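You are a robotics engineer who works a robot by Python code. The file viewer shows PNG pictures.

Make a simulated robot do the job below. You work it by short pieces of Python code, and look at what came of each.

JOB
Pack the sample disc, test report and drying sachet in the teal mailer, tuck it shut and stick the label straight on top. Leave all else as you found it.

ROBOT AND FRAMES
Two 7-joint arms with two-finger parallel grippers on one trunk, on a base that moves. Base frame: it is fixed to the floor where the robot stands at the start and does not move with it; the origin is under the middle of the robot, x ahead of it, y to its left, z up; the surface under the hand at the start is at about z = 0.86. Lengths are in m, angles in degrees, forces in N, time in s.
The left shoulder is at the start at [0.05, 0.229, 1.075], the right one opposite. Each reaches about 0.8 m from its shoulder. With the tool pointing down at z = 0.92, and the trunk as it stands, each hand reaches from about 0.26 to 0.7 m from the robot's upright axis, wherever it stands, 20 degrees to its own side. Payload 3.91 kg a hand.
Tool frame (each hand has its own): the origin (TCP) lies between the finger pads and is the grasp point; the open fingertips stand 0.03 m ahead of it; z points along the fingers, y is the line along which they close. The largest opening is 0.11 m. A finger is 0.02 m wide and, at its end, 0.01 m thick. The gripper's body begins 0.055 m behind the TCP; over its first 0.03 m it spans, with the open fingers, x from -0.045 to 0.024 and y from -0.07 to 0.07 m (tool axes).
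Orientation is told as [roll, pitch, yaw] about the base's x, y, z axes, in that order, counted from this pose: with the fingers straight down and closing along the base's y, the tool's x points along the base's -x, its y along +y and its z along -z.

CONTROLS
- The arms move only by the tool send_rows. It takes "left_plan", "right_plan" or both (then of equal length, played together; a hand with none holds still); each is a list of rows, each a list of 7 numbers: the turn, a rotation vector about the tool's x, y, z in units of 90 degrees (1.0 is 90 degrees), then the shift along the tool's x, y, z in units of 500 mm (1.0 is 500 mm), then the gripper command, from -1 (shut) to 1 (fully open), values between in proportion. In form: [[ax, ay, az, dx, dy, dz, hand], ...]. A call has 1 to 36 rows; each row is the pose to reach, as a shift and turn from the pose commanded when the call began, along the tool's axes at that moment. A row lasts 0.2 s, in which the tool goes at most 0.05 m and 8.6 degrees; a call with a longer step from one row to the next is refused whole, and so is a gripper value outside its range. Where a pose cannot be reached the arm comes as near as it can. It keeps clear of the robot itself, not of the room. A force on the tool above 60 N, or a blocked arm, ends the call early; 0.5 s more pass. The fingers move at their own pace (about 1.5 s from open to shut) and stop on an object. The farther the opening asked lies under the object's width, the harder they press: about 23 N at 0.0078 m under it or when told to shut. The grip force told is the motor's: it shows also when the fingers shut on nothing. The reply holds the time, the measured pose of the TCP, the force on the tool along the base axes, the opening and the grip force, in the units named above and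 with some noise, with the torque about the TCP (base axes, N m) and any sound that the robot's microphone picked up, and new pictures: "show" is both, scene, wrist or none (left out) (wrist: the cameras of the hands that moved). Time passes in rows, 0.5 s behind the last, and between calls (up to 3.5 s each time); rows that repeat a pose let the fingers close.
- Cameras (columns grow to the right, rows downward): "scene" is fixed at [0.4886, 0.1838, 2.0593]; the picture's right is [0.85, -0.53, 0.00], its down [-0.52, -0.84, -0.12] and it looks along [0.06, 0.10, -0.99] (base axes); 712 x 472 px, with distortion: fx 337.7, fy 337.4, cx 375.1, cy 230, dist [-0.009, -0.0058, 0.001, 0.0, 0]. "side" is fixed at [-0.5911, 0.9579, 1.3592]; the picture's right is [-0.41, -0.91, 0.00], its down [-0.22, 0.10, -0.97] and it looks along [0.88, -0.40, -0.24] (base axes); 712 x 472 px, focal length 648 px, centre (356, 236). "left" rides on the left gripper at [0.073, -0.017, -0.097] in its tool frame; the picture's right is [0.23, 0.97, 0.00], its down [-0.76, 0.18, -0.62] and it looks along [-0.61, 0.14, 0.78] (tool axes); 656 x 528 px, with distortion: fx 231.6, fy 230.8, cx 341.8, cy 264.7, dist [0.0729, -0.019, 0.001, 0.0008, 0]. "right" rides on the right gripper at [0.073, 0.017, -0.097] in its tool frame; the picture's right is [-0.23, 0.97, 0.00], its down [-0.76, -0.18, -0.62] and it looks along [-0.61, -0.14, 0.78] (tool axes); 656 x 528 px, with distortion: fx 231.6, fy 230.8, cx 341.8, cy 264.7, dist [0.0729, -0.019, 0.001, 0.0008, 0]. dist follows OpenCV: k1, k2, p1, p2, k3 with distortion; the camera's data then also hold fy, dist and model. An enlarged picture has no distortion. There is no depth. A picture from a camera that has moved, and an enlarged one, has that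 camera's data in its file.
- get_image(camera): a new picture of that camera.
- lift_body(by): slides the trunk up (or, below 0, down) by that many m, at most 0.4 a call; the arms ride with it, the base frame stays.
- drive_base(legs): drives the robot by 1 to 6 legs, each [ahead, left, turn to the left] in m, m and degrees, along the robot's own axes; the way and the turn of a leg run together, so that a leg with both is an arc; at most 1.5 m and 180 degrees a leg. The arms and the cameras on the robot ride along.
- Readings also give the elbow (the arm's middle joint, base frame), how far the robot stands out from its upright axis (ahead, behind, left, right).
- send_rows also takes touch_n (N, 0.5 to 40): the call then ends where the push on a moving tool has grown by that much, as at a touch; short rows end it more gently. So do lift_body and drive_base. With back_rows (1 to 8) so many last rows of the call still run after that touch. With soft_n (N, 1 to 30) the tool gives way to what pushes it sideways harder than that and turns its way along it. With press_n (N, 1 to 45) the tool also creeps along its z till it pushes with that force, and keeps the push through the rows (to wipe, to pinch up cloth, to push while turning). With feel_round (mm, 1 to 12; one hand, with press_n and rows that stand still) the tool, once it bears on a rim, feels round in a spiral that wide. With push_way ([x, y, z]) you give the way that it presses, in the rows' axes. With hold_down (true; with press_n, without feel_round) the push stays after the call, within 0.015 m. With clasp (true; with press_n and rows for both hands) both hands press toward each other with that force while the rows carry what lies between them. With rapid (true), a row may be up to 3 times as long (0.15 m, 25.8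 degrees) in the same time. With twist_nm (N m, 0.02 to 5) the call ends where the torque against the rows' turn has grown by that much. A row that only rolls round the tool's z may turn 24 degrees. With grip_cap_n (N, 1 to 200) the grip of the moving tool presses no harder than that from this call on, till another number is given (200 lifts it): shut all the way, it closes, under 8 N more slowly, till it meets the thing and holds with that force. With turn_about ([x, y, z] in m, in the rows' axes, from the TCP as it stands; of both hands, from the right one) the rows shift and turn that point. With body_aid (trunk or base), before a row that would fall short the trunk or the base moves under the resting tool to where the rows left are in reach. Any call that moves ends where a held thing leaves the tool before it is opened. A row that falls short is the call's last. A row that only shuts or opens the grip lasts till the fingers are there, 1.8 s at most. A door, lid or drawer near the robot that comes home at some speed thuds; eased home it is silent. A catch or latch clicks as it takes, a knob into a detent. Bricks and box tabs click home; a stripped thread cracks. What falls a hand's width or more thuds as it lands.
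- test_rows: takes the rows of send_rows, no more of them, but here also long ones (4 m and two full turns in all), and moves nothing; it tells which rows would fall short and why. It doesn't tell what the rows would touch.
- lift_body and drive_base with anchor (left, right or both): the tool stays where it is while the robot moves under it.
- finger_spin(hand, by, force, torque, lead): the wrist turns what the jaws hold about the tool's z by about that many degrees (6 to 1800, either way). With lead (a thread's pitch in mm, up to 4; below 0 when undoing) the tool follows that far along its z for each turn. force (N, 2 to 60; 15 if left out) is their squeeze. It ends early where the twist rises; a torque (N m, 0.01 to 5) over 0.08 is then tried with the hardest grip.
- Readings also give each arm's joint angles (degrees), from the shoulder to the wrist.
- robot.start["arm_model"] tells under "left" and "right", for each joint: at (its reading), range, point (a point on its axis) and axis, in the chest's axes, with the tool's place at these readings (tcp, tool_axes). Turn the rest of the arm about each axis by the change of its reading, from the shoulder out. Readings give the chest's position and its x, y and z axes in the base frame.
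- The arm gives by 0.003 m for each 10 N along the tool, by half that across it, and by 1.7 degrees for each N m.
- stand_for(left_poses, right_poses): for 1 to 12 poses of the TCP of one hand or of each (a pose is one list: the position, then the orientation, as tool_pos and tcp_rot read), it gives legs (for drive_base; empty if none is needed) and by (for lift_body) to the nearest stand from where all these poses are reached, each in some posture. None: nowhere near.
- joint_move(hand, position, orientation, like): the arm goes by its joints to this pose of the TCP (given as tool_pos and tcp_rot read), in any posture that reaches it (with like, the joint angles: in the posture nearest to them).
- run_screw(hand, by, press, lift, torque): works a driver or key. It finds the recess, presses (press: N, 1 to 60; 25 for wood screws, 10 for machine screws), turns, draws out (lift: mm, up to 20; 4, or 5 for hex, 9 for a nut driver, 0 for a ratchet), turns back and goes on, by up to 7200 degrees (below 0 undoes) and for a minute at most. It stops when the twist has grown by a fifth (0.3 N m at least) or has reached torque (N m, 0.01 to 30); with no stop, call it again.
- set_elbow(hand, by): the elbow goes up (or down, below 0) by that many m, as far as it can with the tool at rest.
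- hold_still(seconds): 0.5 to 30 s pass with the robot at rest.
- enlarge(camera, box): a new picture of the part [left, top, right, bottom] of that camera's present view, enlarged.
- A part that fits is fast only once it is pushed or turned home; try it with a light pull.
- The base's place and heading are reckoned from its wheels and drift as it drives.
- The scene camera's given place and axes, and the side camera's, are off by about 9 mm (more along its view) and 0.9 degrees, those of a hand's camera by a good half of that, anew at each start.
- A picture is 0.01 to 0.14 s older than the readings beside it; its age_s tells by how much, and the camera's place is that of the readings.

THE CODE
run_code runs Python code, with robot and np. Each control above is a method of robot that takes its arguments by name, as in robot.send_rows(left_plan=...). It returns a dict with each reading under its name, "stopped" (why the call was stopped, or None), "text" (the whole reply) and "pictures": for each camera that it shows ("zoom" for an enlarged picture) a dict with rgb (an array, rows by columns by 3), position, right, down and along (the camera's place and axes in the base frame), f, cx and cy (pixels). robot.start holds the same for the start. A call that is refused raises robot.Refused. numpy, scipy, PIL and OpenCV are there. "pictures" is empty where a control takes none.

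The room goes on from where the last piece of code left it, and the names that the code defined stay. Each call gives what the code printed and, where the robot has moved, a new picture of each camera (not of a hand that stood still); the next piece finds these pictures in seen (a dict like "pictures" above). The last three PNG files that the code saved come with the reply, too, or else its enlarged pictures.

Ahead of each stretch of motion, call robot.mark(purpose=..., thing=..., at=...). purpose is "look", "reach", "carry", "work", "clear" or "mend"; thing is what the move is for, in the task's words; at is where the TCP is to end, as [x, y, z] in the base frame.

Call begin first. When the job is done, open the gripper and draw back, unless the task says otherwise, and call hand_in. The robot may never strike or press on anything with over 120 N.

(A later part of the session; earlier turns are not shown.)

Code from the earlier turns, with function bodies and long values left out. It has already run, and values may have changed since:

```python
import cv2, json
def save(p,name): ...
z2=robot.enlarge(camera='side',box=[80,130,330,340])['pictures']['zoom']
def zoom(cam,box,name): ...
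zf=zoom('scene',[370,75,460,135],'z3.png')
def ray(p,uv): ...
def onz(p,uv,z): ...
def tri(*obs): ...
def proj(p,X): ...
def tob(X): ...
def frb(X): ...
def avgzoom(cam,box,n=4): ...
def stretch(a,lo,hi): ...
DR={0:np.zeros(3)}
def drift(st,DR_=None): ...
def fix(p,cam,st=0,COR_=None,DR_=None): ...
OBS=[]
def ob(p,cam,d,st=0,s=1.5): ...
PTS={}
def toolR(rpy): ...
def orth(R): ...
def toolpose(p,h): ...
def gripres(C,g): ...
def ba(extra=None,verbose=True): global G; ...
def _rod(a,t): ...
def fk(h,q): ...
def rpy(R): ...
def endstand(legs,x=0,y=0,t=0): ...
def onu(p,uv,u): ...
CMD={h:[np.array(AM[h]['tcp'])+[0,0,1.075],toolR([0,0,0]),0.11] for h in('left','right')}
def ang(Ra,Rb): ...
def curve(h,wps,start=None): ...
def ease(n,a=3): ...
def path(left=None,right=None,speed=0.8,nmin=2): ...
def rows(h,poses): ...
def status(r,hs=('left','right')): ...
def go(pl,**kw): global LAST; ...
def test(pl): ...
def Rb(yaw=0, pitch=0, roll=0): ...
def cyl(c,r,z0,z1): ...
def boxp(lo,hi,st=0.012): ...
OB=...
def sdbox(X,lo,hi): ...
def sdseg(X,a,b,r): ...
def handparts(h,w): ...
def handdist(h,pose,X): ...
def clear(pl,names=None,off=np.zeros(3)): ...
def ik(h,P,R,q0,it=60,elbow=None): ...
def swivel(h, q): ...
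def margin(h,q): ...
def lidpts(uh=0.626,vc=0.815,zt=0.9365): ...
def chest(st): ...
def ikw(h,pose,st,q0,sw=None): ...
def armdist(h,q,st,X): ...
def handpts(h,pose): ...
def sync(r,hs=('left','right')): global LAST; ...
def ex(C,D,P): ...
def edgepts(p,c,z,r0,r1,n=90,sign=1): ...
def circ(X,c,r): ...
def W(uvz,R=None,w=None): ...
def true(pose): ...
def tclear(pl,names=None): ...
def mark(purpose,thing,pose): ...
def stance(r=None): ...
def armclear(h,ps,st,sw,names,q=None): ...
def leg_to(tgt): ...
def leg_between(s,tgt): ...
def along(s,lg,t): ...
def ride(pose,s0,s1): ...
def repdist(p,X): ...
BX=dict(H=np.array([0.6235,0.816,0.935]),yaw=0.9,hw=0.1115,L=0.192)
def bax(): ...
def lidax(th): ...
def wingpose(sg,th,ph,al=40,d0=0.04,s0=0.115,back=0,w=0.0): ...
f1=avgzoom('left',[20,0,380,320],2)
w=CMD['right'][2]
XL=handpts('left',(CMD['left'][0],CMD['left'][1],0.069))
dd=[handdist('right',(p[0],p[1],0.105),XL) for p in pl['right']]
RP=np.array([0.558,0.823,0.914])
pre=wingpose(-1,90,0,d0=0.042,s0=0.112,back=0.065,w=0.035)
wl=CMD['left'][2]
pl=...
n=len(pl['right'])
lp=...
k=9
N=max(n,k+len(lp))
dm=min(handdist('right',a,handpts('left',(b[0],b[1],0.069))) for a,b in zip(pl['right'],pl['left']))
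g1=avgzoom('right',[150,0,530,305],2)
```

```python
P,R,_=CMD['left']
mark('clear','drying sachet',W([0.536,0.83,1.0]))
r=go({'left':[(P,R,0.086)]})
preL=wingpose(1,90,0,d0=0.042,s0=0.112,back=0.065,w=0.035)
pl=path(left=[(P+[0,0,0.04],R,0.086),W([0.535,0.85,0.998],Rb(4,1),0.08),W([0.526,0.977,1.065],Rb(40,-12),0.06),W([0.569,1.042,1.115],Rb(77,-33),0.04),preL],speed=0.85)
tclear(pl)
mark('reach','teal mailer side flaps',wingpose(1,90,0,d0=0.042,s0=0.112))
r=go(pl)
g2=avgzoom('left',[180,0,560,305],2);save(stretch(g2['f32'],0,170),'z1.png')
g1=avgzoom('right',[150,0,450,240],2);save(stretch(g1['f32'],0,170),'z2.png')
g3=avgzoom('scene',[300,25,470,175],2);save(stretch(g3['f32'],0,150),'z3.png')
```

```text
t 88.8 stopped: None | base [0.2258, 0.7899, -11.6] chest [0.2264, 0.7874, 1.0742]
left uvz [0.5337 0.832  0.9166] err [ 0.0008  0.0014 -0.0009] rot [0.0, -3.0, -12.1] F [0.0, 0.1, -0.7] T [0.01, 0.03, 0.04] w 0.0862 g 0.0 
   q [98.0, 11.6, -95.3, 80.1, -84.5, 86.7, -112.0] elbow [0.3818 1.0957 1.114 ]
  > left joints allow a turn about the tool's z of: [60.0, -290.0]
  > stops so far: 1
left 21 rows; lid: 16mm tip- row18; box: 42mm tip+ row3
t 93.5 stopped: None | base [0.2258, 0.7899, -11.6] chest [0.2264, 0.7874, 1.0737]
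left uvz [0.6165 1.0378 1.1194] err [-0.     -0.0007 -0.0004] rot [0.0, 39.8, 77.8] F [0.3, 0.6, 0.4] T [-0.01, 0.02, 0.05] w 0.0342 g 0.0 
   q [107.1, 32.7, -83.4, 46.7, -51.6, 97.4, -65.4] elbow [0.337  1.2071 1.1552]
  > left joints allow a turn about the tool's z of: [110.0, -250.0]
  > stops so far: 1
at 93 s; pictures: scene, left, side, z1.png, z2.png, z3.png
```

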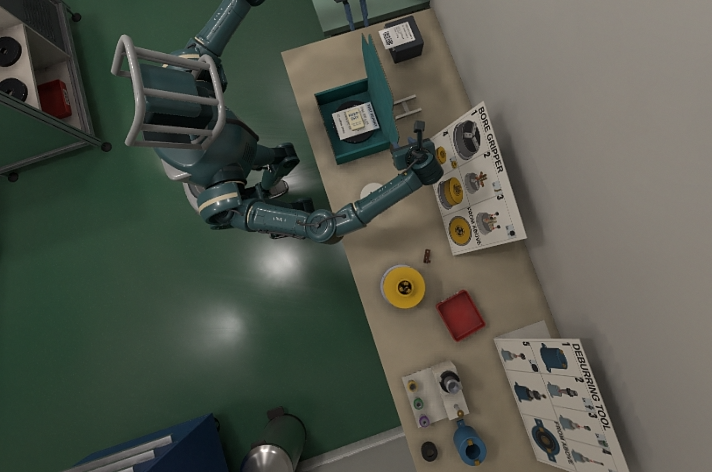

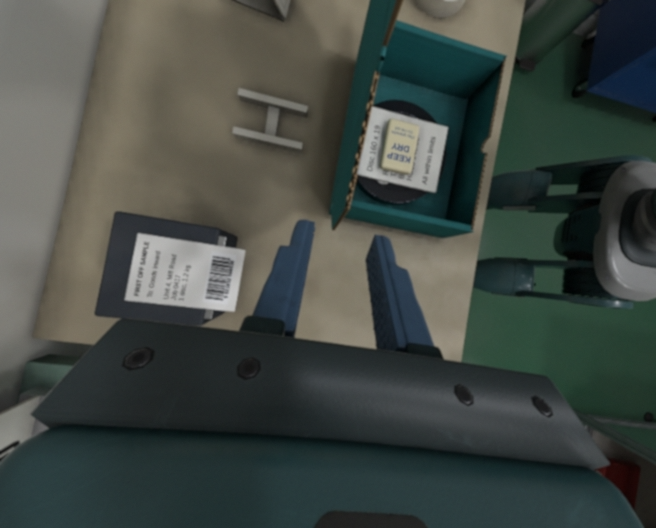

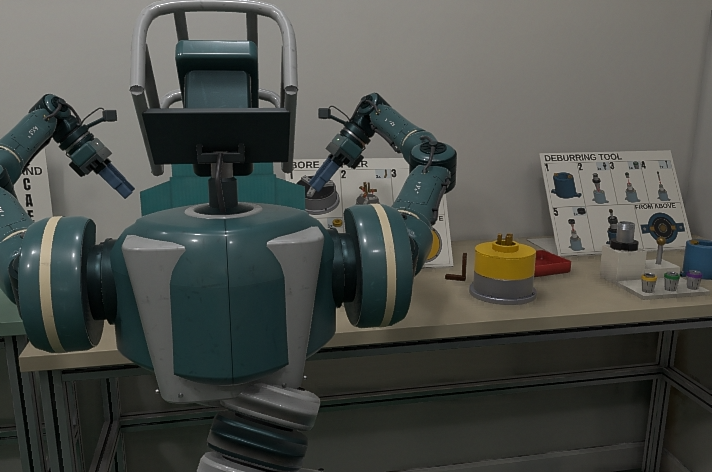

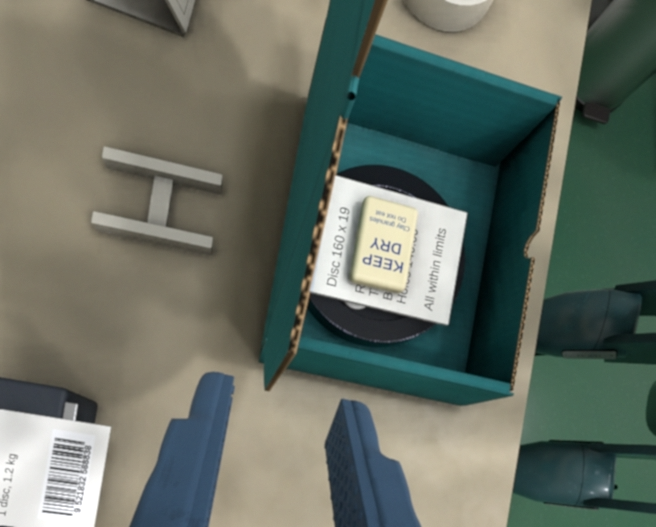

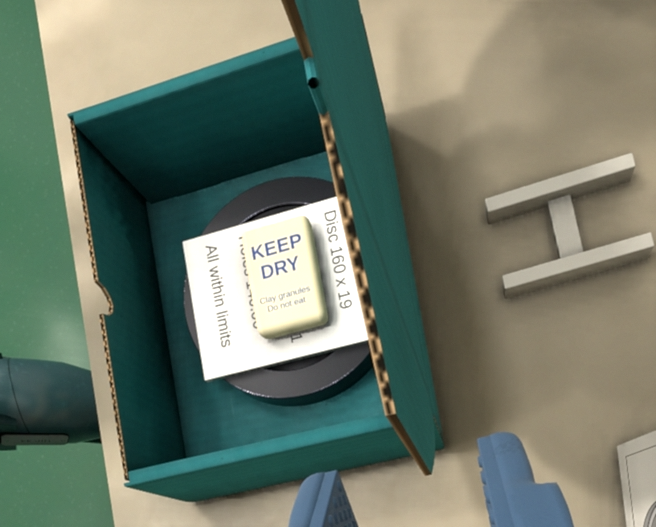

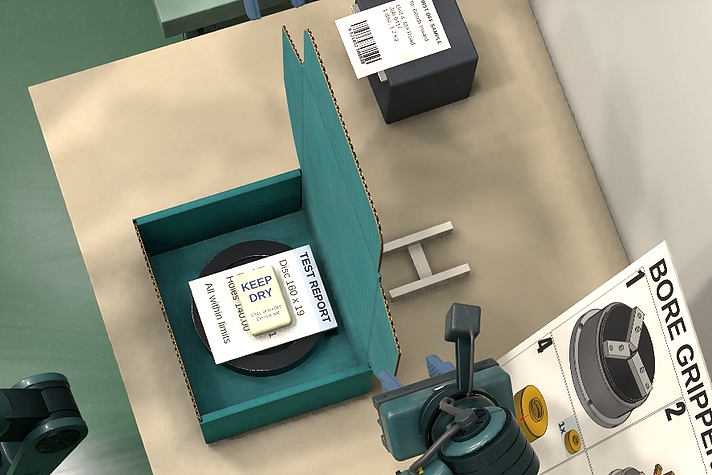

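```python
g4=avgzoom('left',[85,185,275,338],2);save(stretch(g4['f32'],0,200),'z1.png')
g5=avgzoom('left',[290,30,500,250],2);save(stretch(g5['f32'],0,130),'z2.png')
ob(g2,'left',{'FRt':(561,98),'FLt':(512,395),'FLb':(461,405),'rNR':(467,212),'rNL':(448,324),'wLt':(293,351),'wLc':(268,389),'crL':(352,96)},st=4)
ob(g1,'right',{'FLt':(69,114),'FRt':(124,486),'FRb':(190,502),'BRb':(443,448),'rNL':(183,241),'rNR':(205,380),'wRt':(392,414),'wRc':(427,473),'crR':(313,82)},st=4)
ob(g3,'scene',{'rNL':(189,281),'rNR':(216,363)})
ob(zf,'scene',{'crR':(181,297)});ob(z2,'side',{'crR':(516,100),'crL':(277,107),'wLc':(216,219)},s=2)
ba(ex)
for k in['FRt','FLt','BRt','BLt','FRb','FLb','BRb','inBR','wLt','wLc','wRt','wRc','crL','crR','rNL','rNR','labFL','labFR','labBL','labBR']: print(k,tob(PTS[k]))
```

```text
scene [-0.1257  0.8575 -0.8994] [-0.0094  0.0074  0.0001]
side [-0.3494  0.0459 -0.1386] [ 0.0004  0.0042 -0.0006]
left [ 0.2076 -0.1683 -0.1605] [ 0.0009 -0.0049  0.0045]
right [0.3743 0.0004 0.2725] [-0.001   0.0041  0.0068]
drift {0: array([0., 0., 0.]), 1: array([ 0.0009, -0.0094, -0.0056]), 2: array([ 0.0011, -0.0112, -0.009 ]), 3: array([ 0.0007, -0.0106, -0.0119]), 4: array([ 0.0013, -0.01  , -0.0023])} cost 47.04175046613015 G [ 0.0093  0.0554  0.029   0.0237  0.0245  0.0446 -0.0649]
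grip [-0.7  0.4 -0.4  0.6 -0.9 -0.4 -0.9 -0.   0.1  0.   0.1 -0.4 -0.  -0.   0.1  0.1 -0.5 -0.2 -0.6  0.6 -0.3  0.1 -0.8 -1.3 -0.8  0.4  0.8 -0.   0.6  0.2 -0.5
 -0.2  0.6 -0. ]
  resid FRt left 0 [5.7436 0.3582]
  resid BRt scene 0 [ 1.9685 -2.189 ]
  resid scr2 left 0 [3.4625 0.2707]
  resid scr2 left 0 [-1.9551 -3.2273]
  resid scr1 right 1 [ 0.4436 -2.5239]
  resid BRb scene 0 [-2.2284 -0.7156]
  resid FRb left 2 [ 2.2801 -0.1092]
  resid FRb right 4 [2.7398 0.6712]
  resid BRb right 4 [2.9215 0.3748]
FRt [0.4266 0.6882 0.935 ]
FLt [0.4232 0.9365 0.9354]
BRt [0.6265 0.6915 0.935 ]
BLt [0.6199 0.938  0.9367]
FRb [0.4272 0.6888 0.861 ]
FLb [0.4232 0.9364 0.8609]
BRb [0.6265 0.6923 0.8606]
inBR [0.5174 0.7575 0.9661]
wLt [0.6212 0.9908 1.1001]
wLc [0.6212 0.9907 1.0227]
wRt [0.6249 0.6389 1.1016]
wRc [0.6245 0.6401 1.0214]
crL [0.6223 0.928  1.1285]
crR [0.6234 0.7018 1.1302]
rNL [0.4636 0.8723 0.8871]
rNR [0.4651 0.7677 0.8874]
labFL [0.7131 1.1006 0.9352]
labFR [0.7162 1.0243 0.9351]
labBL [0.8275 1.1054 0.9361]
labBR [0.83   1.029  0.9363]
at 93 s; pictures: z1.png, z2.png
```

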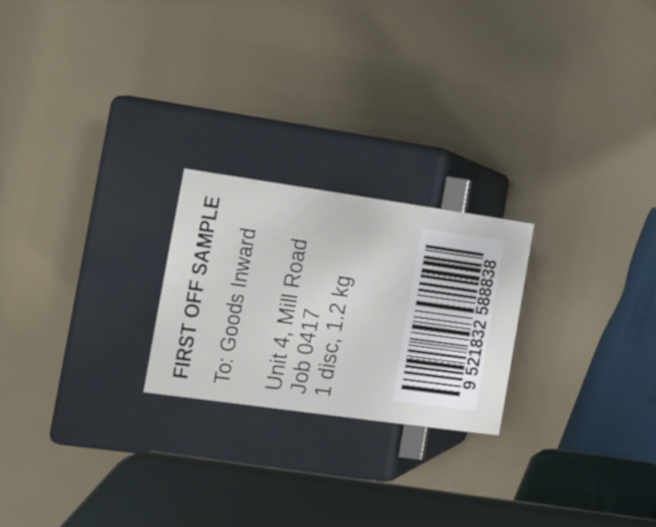

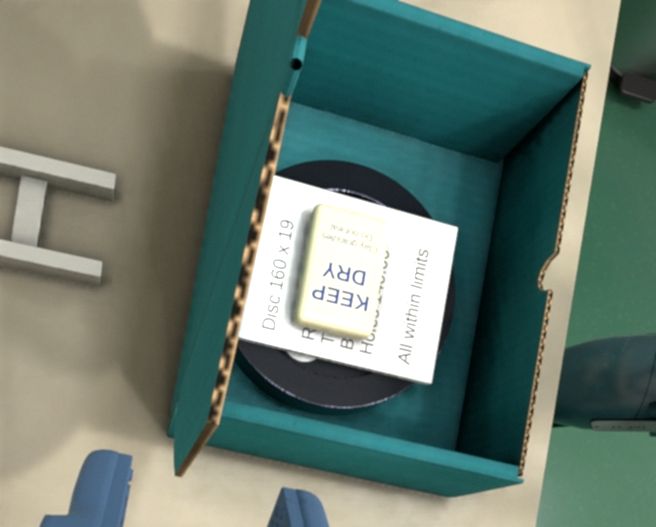

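```python
OBS[:]=[o for o in OBS if o[0]!='inBR']
ob(g4,'left',{'labFR':(534,224),'labFL':(498,435),'labBR':(184,168),'labBL':(143,392)},st=4)
ba(ex,False);print(DR[4])
for k in['FRt','FLt','BRt','BLt','wLt','wLc','wRt','wRc','crL','crR','labFL','labFR','labBL','labBR']: print(k,tob(PTS[k]))
wl_=tob((PTS['wLt']+PTS['wLc'])/2);wr_=tob((PTS['wRt']+PTS['wRc'])/2)
BX.update(H=np.array([(wl_[0]+wr_[0])/2,(wl_[1]+wr_[1])/2,0.9358]),yaw=0.75,hw=0.113,L=0.195);print(BX)
D0,S0=0.041,0.112
def wp(sg,th,ph,back=0,w=0.0): return wingpose(sg,th,ph,d0=D0,s0=S0,back=back,w=w)
pl=path(left=[wp(1,90,0,0,0.02)],right=[wp(-1,90,0,0,0.02)],speed=0.4)
fold={h:[wp(sg,90,98*t) for t in ease(17)] for h,sg in(('left',1),('right',-1))}
clos={h:[wp(sg,th,ph) for th,ph in[(85,96),(80,94),(75,92),(70,91),(65,90),(60,90),(55,90),(50,90)]] for h,sg in(('left',1),('right',-1))}
test({h:pl[h]+fold[h]+clos[h] for h in pl});print(len(pl['left']))
r=go(pl,show='wrist');save(np.hstack([r['pictures'][h]['rgb'][100:340,220:480] for h in('left','right')]),'z1.png')
```

```text
[ 0.0013 -0.0105 -0.0027]
FRt [0.4265 0.6875 0.9351]
FLt [0.4234 0.9358 0.9354]
BRt [0.6262 0.6909 0.9352]
BLt [0.6199 0.9372 0.9366]
wLt [0.6214 0.99   1.0994]
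wLc [0.6214 0.9899 1.0221]
wRt [0.6249 0.6385 1.1013]
wRc [0.6245 0.6396 1.0211]
crL [0.6225 0.927  1.1282]
crR [0.6234 0.7014 1.1302]
labFL [0.7131 1.0992 0.9345]
labFR [0.7163 1.0232 0.9345]
labBL [0.8265 1.1039 0.9354]
labBR [0.8297 1.0279 0.9355]
{'H': array([0.623 , 0.8145, 0.9358]), 'yaw': 0.75, 'hw': 0.113, 'L': 0.195}
every row is in reach
6
t 95.0 stopped: None | base [0.2258, 0.7899, -11.6] chest [0.2243, 0.7871, 1.0748]
left uvz [0.6168 0.9993 1.0715] err [0.0006 0.0012 0.0007] rot [0.0, 39.9, 77.5] F [-0.4, 1.1, 0.2] T [0.01, 0.01, -0.01] w 0.0213 g 0.1 
   q [102.8, 33.9, -85.6, 56.5, -51.1, 87.9, -62.7] elbow [0.3379 1.2084 1.1364]
right uvz [0.6238 0.6515 1.0701] err [ 0.0017 -0.0004 -0.0007] rot [0.2, 39.8, -102.0] F [-0.2, 0.1, 0.2] T [-0.03, -0.02, 0.01] w 0.0205 g 0.1 
   q [108.9, 35.4, -98.5, 57.3, -41.9, 84.4, -66.3] elbow [0.3483 0.4319 1.1586]
  > left joints allow a turn about the tool's z of: [110.0, -250.0]
  > right joints allow a turn about the tool's z of: [250.0, -110.0]
  > stops so far: 1
at 95 s; pictures: scene, right, left, side, z1.png
```

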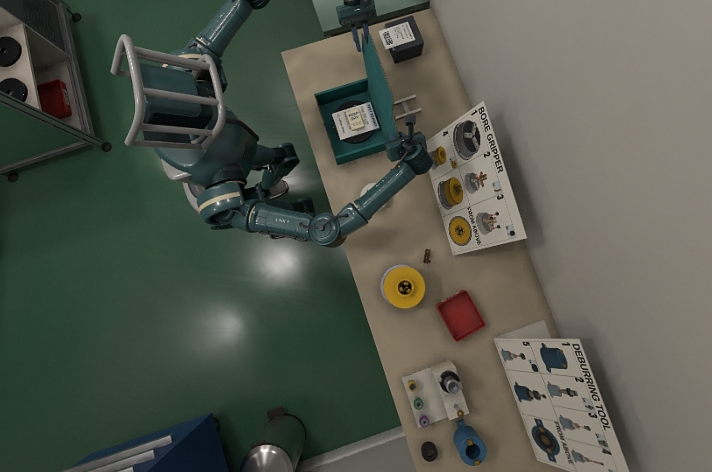

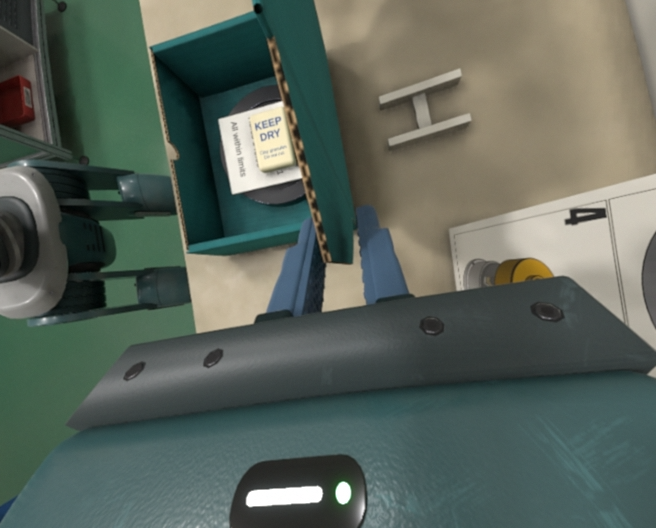

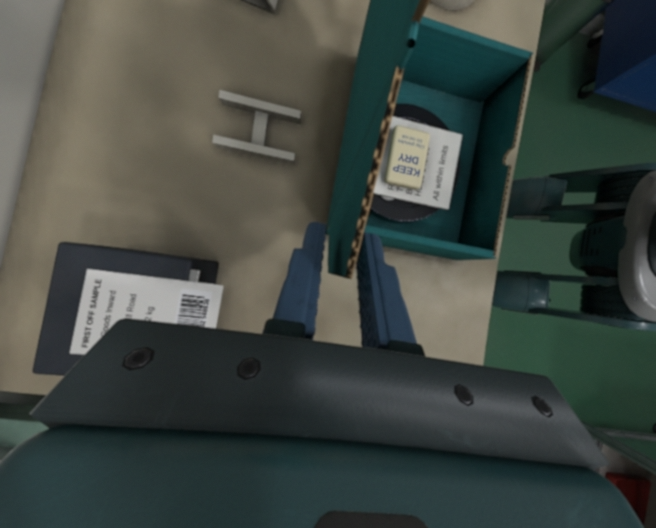

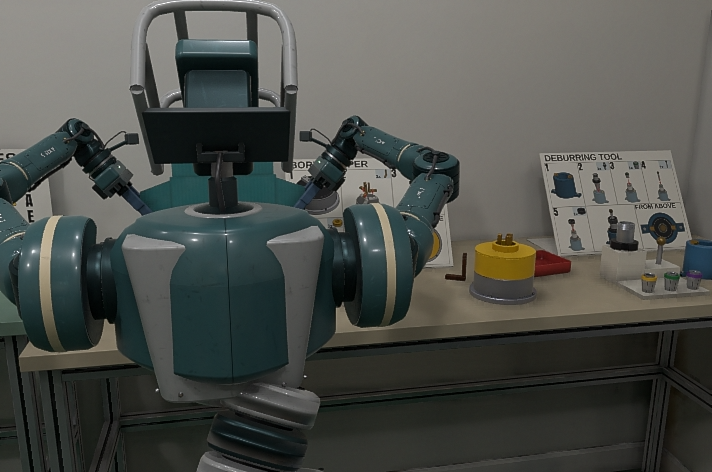

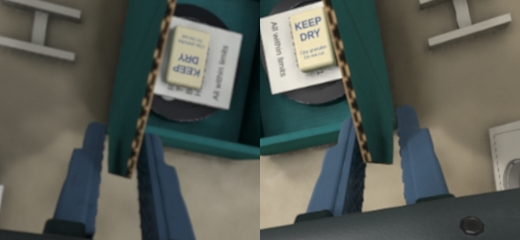

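```python
HS=(('left',1),('right',-1))
r=go({h:[wp(sg,90,0)] for h,sg in HS},grip_cap_n=10)
mark('work','teal mailer side flaps',wp(1,90,96))
r=go({h:[wp(sg,90,50*t) for t in ease(10)] for h,sg in HS})
def views(box=[300,25,470,175]):
    global vL,vR,vS
    vL=avgzoom('left',[200,0,656,367],1);save(stretch(vL['f32'],0,160),'z1.png')
    vR=avgzoom('right',[20,0,476,367],1);save(stretch(vR['f32'],0,170),'z2.png')
    vS=avgzoom('scene',box,2);save(stretch(vS['f32'],0,150),'z3.png')
views()
```

```text
t 96.8 stopped: None | base [0.2258, 0.7899, -11.6] chest [0.2244, 0.787, 1.0748]
left uvz [0.6173 0.9989 1.0712] err [0.001  0.0007 0.0004] rot [-0.1, 39.9, 77.6] F [0.3, 0.4, 0.9] T [0.03, -0.02, 0.06] w 0.0028 g 9.2 
   q [102.7, 33.9, -85.6, 56.7, -51.2, 87.7, -62.5] elbow [0.3401 1.2087 1.133 ]
right uvz [0.6234 0.6514 1.0691] err [ 0.0013 -0.0004 -0.0017] rot [0.0, 39.8, -102.4] F [-0.5, 0.1, 0.4] T [-0.01, -0.04, 0.0] w 0.0022 g 9.6 
   q [109.0, 35.8, -98.4, 57.9, -42.0, 84.1, -65.8] elbow [0.3468 0.428  1.1596]
  > left joints allow a turn about the tool's z of: [110.0, -250.0]
  > right joints allow a turn about the tool's z of: [250.0, -110.0]
  > stops so far: 1
t 99.2 stopped: None | base [0.2258, 0.7899, -11.6] chest [0.2257, 0.7858, 1.0742]
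left uvz [0.5715 0.9767 1.0698] err [ 0.001   0.0008 -0.001 ] rot [-0.1, 40.0, 127.4] F [-0.3, 1.1, 0.4] T [-0.12, -0.06, -0.1] w 0.0024 g 9.8 
   q [117.0, 48.5, -99.3, 101.0, -79.3, 58.4, 13.6] elbow [0.273  1.2711 1.1713]
right uvz [0.577  0.6716 1.0702] err [ 0.0013 -0.001  -0.0006] rot [0.0, 40.3, -152.2] F [-0.4, -0.8, 0.1] T [0.0, 0.01, 0.08] w 0.0025 g 10.0 
   q [132.0, 47.0, -119.4, 101.7, -68.9, 48.3, 9.7] elbow [0.2703 0.3781 1.2168]
  > left joints allow a turn about the tool's z of: [180.0, -160.0]
  > right joints allow a turn about the tool's z of: [180.0, -180.0]
  > stops so far: 1
at 99 s; pictures: scene, right, left, side, z1.png, z2.png, z3.png
```

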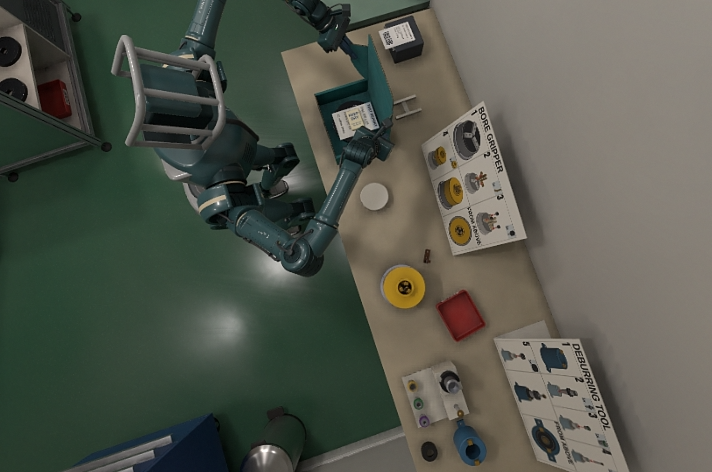

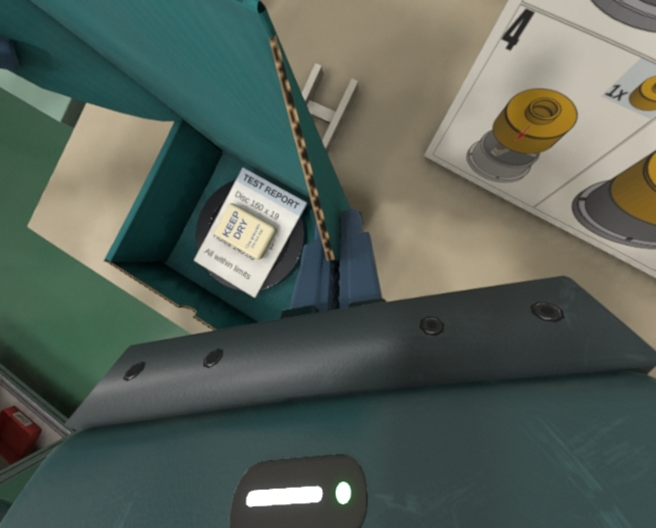

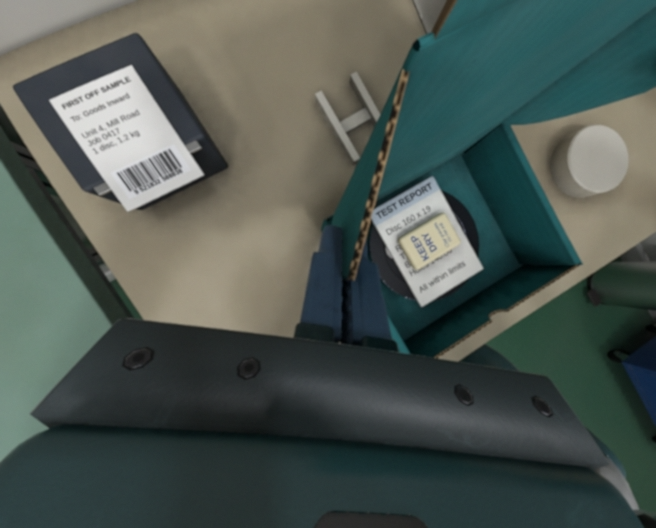

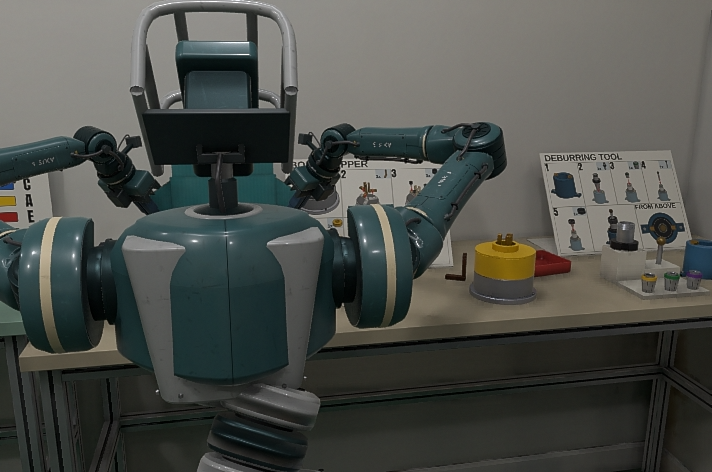

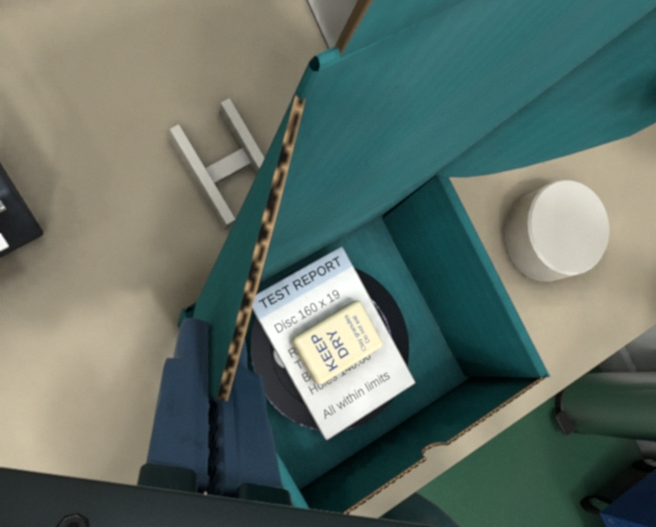

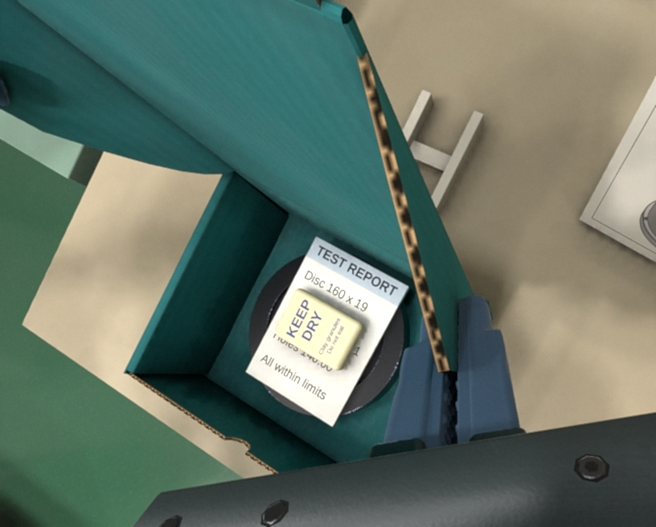

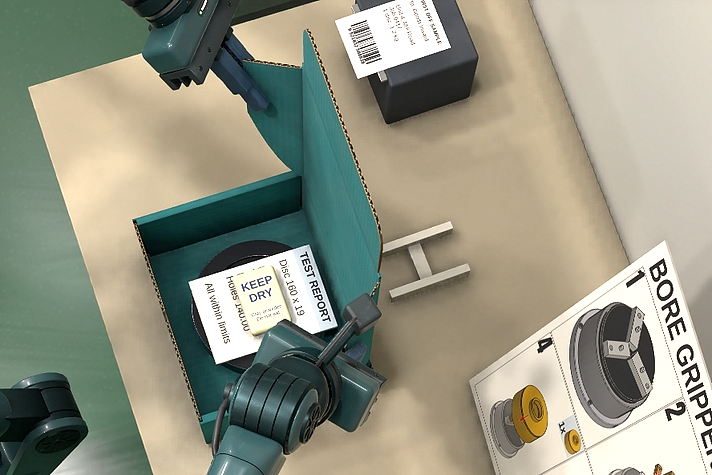

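```python
seq=[(90,53),(90,58),(90,64),(90,70),(90,76),(90,82),(89.5,88),(88,93),(85,96),(81,96),(77,95),(73,94),(69,93),(66,92.5),(64,92)]
r=go({h:[wp(sg,th,ph) for th,ph in seq] for h,sg in HS})
views()
```

```text
t 102.5 stopped: None | base [0.2258, 0.7899, -11.6] chest [0.2258, 0.7854, 1.0749]
left uvz [0.5039 0.9337 1.0316] err [-0.0003 -0.      0.0009] rot [2.0, 66.3, 170.9] F [-1.2, -1.4, 1.7] T [-0.02, -0.17, -0.21] w 0.0025 g 9.6 
   q [125.1, 32.5, -116.7, 133.6, -139.5, 81.5, 113.1] elbow [0.3066 1.2061 1.2223]
right uvz [0.5081 0.7119 1.033 ] err [ 0.0004 -0.0002  0.0023] rot [-2.6, 66.6, 163.4] F [-0.7, 0.8, 3.3] T [-0.09, -0.18, 0.12] w 0.0025 g 9.9 
   q [136.3, 28.2, -128.3, 134.5, -137.7, 74.5, 122.1] elbow [0.2987 0.463  1.2677]
  > left joints allow a turn about the tool's z of: [310.0, -100.0]
  > right joints allow a turn about the tool's z of: [100.0, -310.0]
  > stops so far: 1
at 102 s; pictures: scene, right, left, side, z1.png, z2.png, z3.png
```

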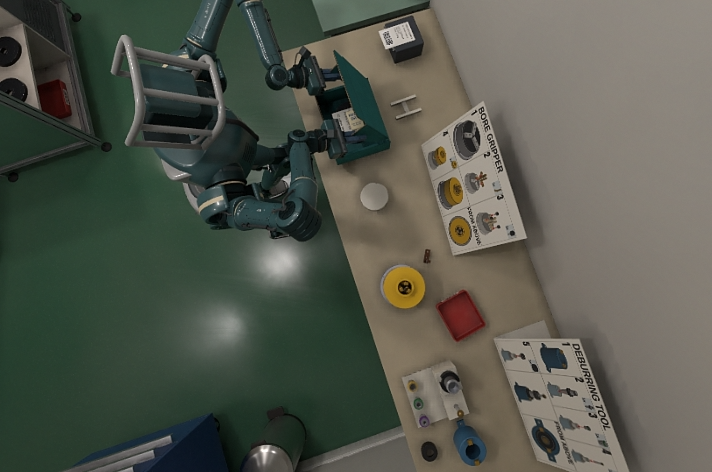

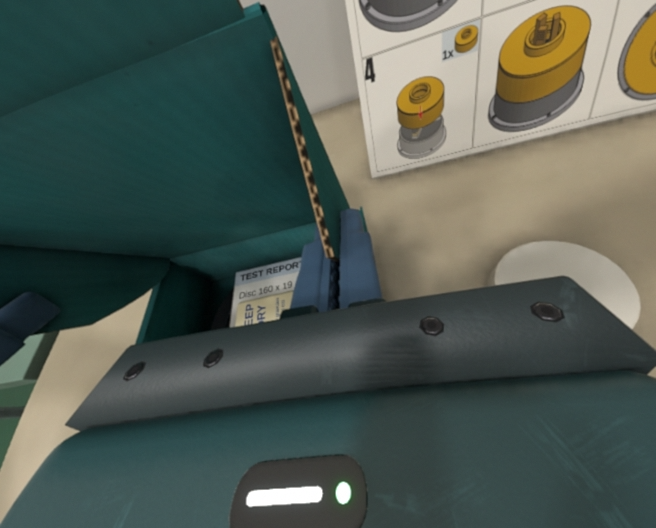

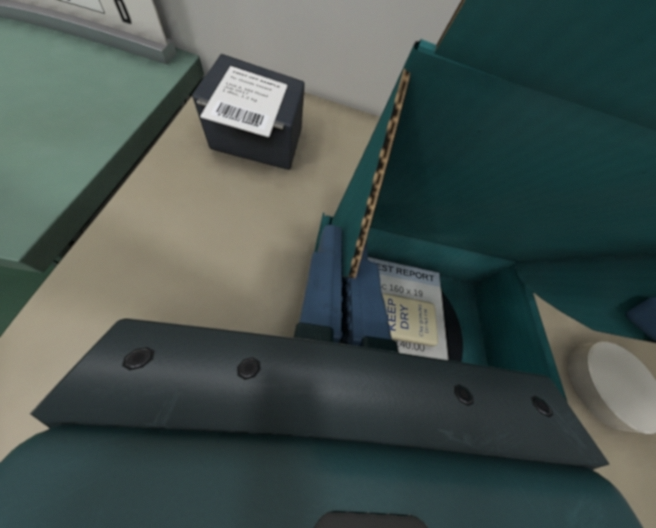

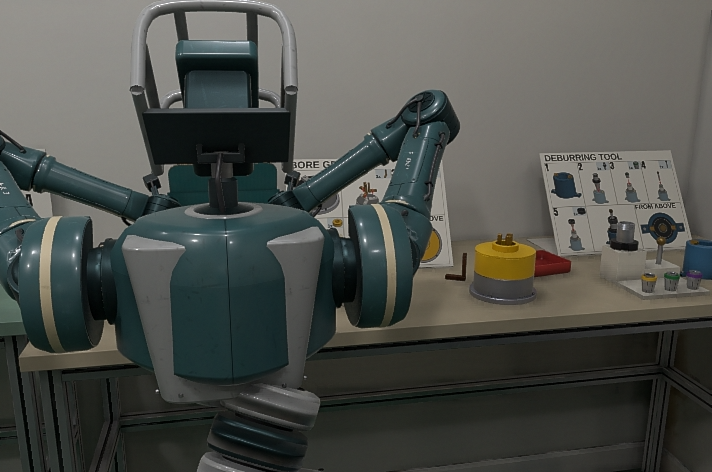

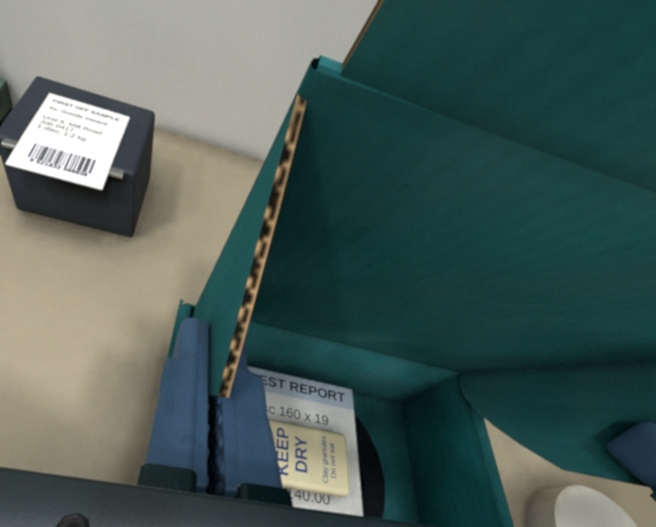

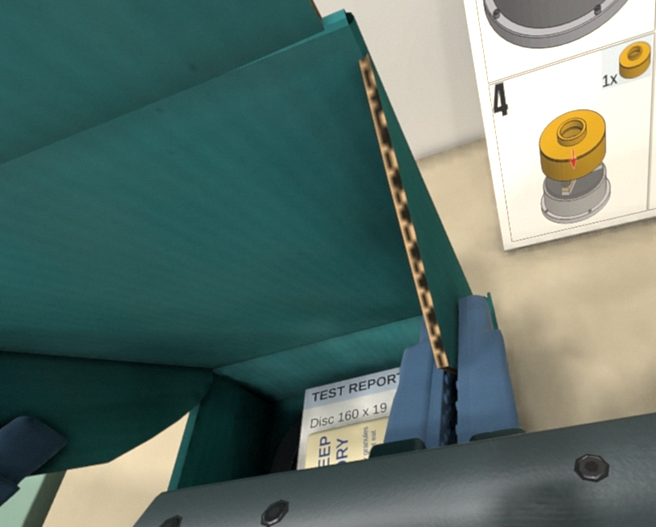

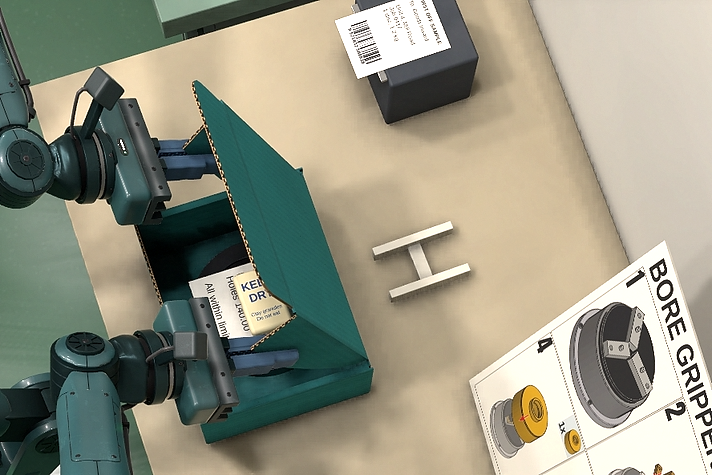

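```python
h1=avgzoom('scene',[345,125,405,165],3);save(stretch(h1['f32'],0,110),'z1.png')
h2=avgzoom('left',[480,230,600,330],2);h3=avgzoom('right',[90,230,210,330],2)
save(np.hstack([cv2.resize(stretch(h['f32'],0,110),(560,466)) for h in(h3,h2)]),'z2.png')
pl={h:[wp(sg,th,ph) for th,ph in [(62,92),(58,91.5),(54,91),(51,91),(50,91)]] for h,sg in HS}
tclear({h:[(p[0],p[1],0.003) for p in pl[h]] for h in pl},['box']);test(pl)
```

```text
left 5 rows; box: 31mm bump row4
right 5 rows; box: 30mm bump row4
every row is in reach
at 102 s; pictures: scene, side, z1.png, z2.png
```

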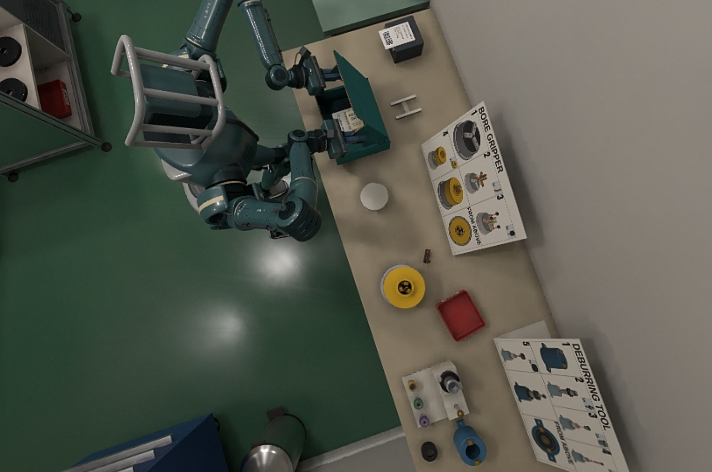

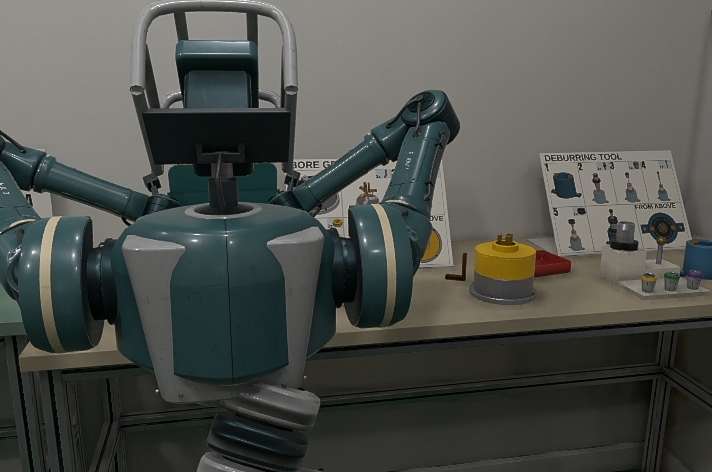

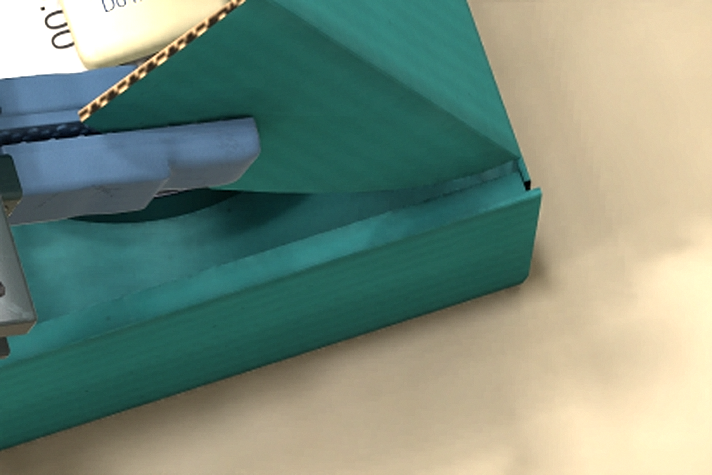

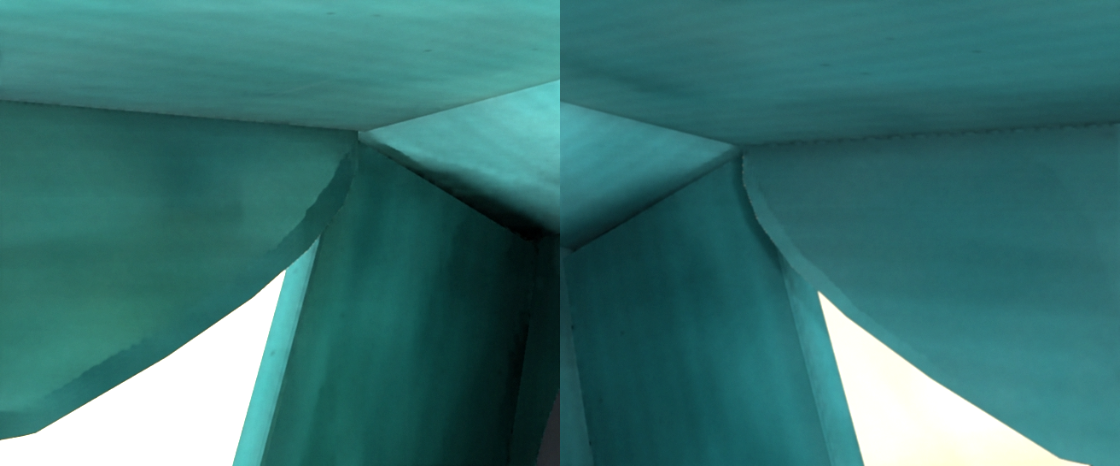

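```python
mark('work','teal mailer lid',wp(1,47,91))
keep={h:list(CMD[h]) for h in CMD}
r=robot.drive_base(legs=[[-0.07,0,0]],anchor='both');sync(r);print(stance(),[CMD[h][0]-keep[h][0] for h in CMD])
pl={h:[wp(sg,th,ph) for th,ph in [(62,92),(58,92),(54,91.5),(50.5,91),(48,91),(47,91)]] for h,sg in HS}
r=go(pl);views()
```

```text
t 104.5 stopped: None | base [0.1587, 0.8032, -11.9] chest [0.1567, 0.7999, 1.0744]
left uvz [0.5036 0.9339 1.0319] err [ 0.0009 -0.0005 -0.0001] rot [1.8, 66.1, 170.7] F [-1.1, 0.1, 2.3] T [0.01, -0.04, -0.2] w 0.0024 g 9.7 
   q [122.7, 30.9, -119.0, 119.7, -140.8, 71.1, 107.1] elbow [0.243  1.1938 1.214 ]
right uvz [0.5077 0.7121 1.0332] err [-0.0005 -0.0013  0.    ] rot [-2.4, 66.5, 163.4] F [-2.0, 0.7, 3.4] T [-0.05, -0.09, 0.14] w 0.0025 g 9.7 
   q [132.1, 26.9, -130.0, 120.5, -139.1, 65.4, 115.7] elbow [0.2461 0.4662 1.2506]
  > stops so far: 1
(np.float64(-0.029208193782633167), np.float64(0.8059887101204245), np.float64(1.2815768594051427), np.float64(1.0744)) [array([-0.0015,  0.0008,  0.0013]), array([0.0005, 0.0014, 0.0025])]
t 106.3 stopped: None | base [0.1587, 0.8032, -11.9] chest [0.157, 0.8, 1.0744]
left uvz [0.4806 0.9336 0.9944] err [-0.001  -0.0007  0.001 ] rot [3.5, 82.9, 171.5] F [-2.2, 0.7, 0.2] T [-0.02, 0.03, -0.14] w 0.0024 g 10.0 
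   q [126.4, 16.5, -140.9, 126.8, -164.0, 83.3, 139.2] elbow [0.262  1.1279 1.2423]
right uvz [0.484  0.71   0.9945] err [-0.001  -0.0004  0.0011] rot [-5.7, 83.0, 161.5] F [-1.9, 1.3, 3.6] T [-0.17, 0.09, 0.04] w 0.0025 g 10.7 
   q [128.3, 16.4, -143.6, 128.0, -164.1, 83.1, 141.8] elbow [0.2694 0.5191 1.2489]
  > left joints allow a turn about the tool's z of: [320.0, -30.0]
  > right joints allow a turn about the tool's z of: [30.0, -310.0]
  > stops so far: 1
at 106 s; pictures: scene, right, left, side, z1.png, z2.png, z3.png
```

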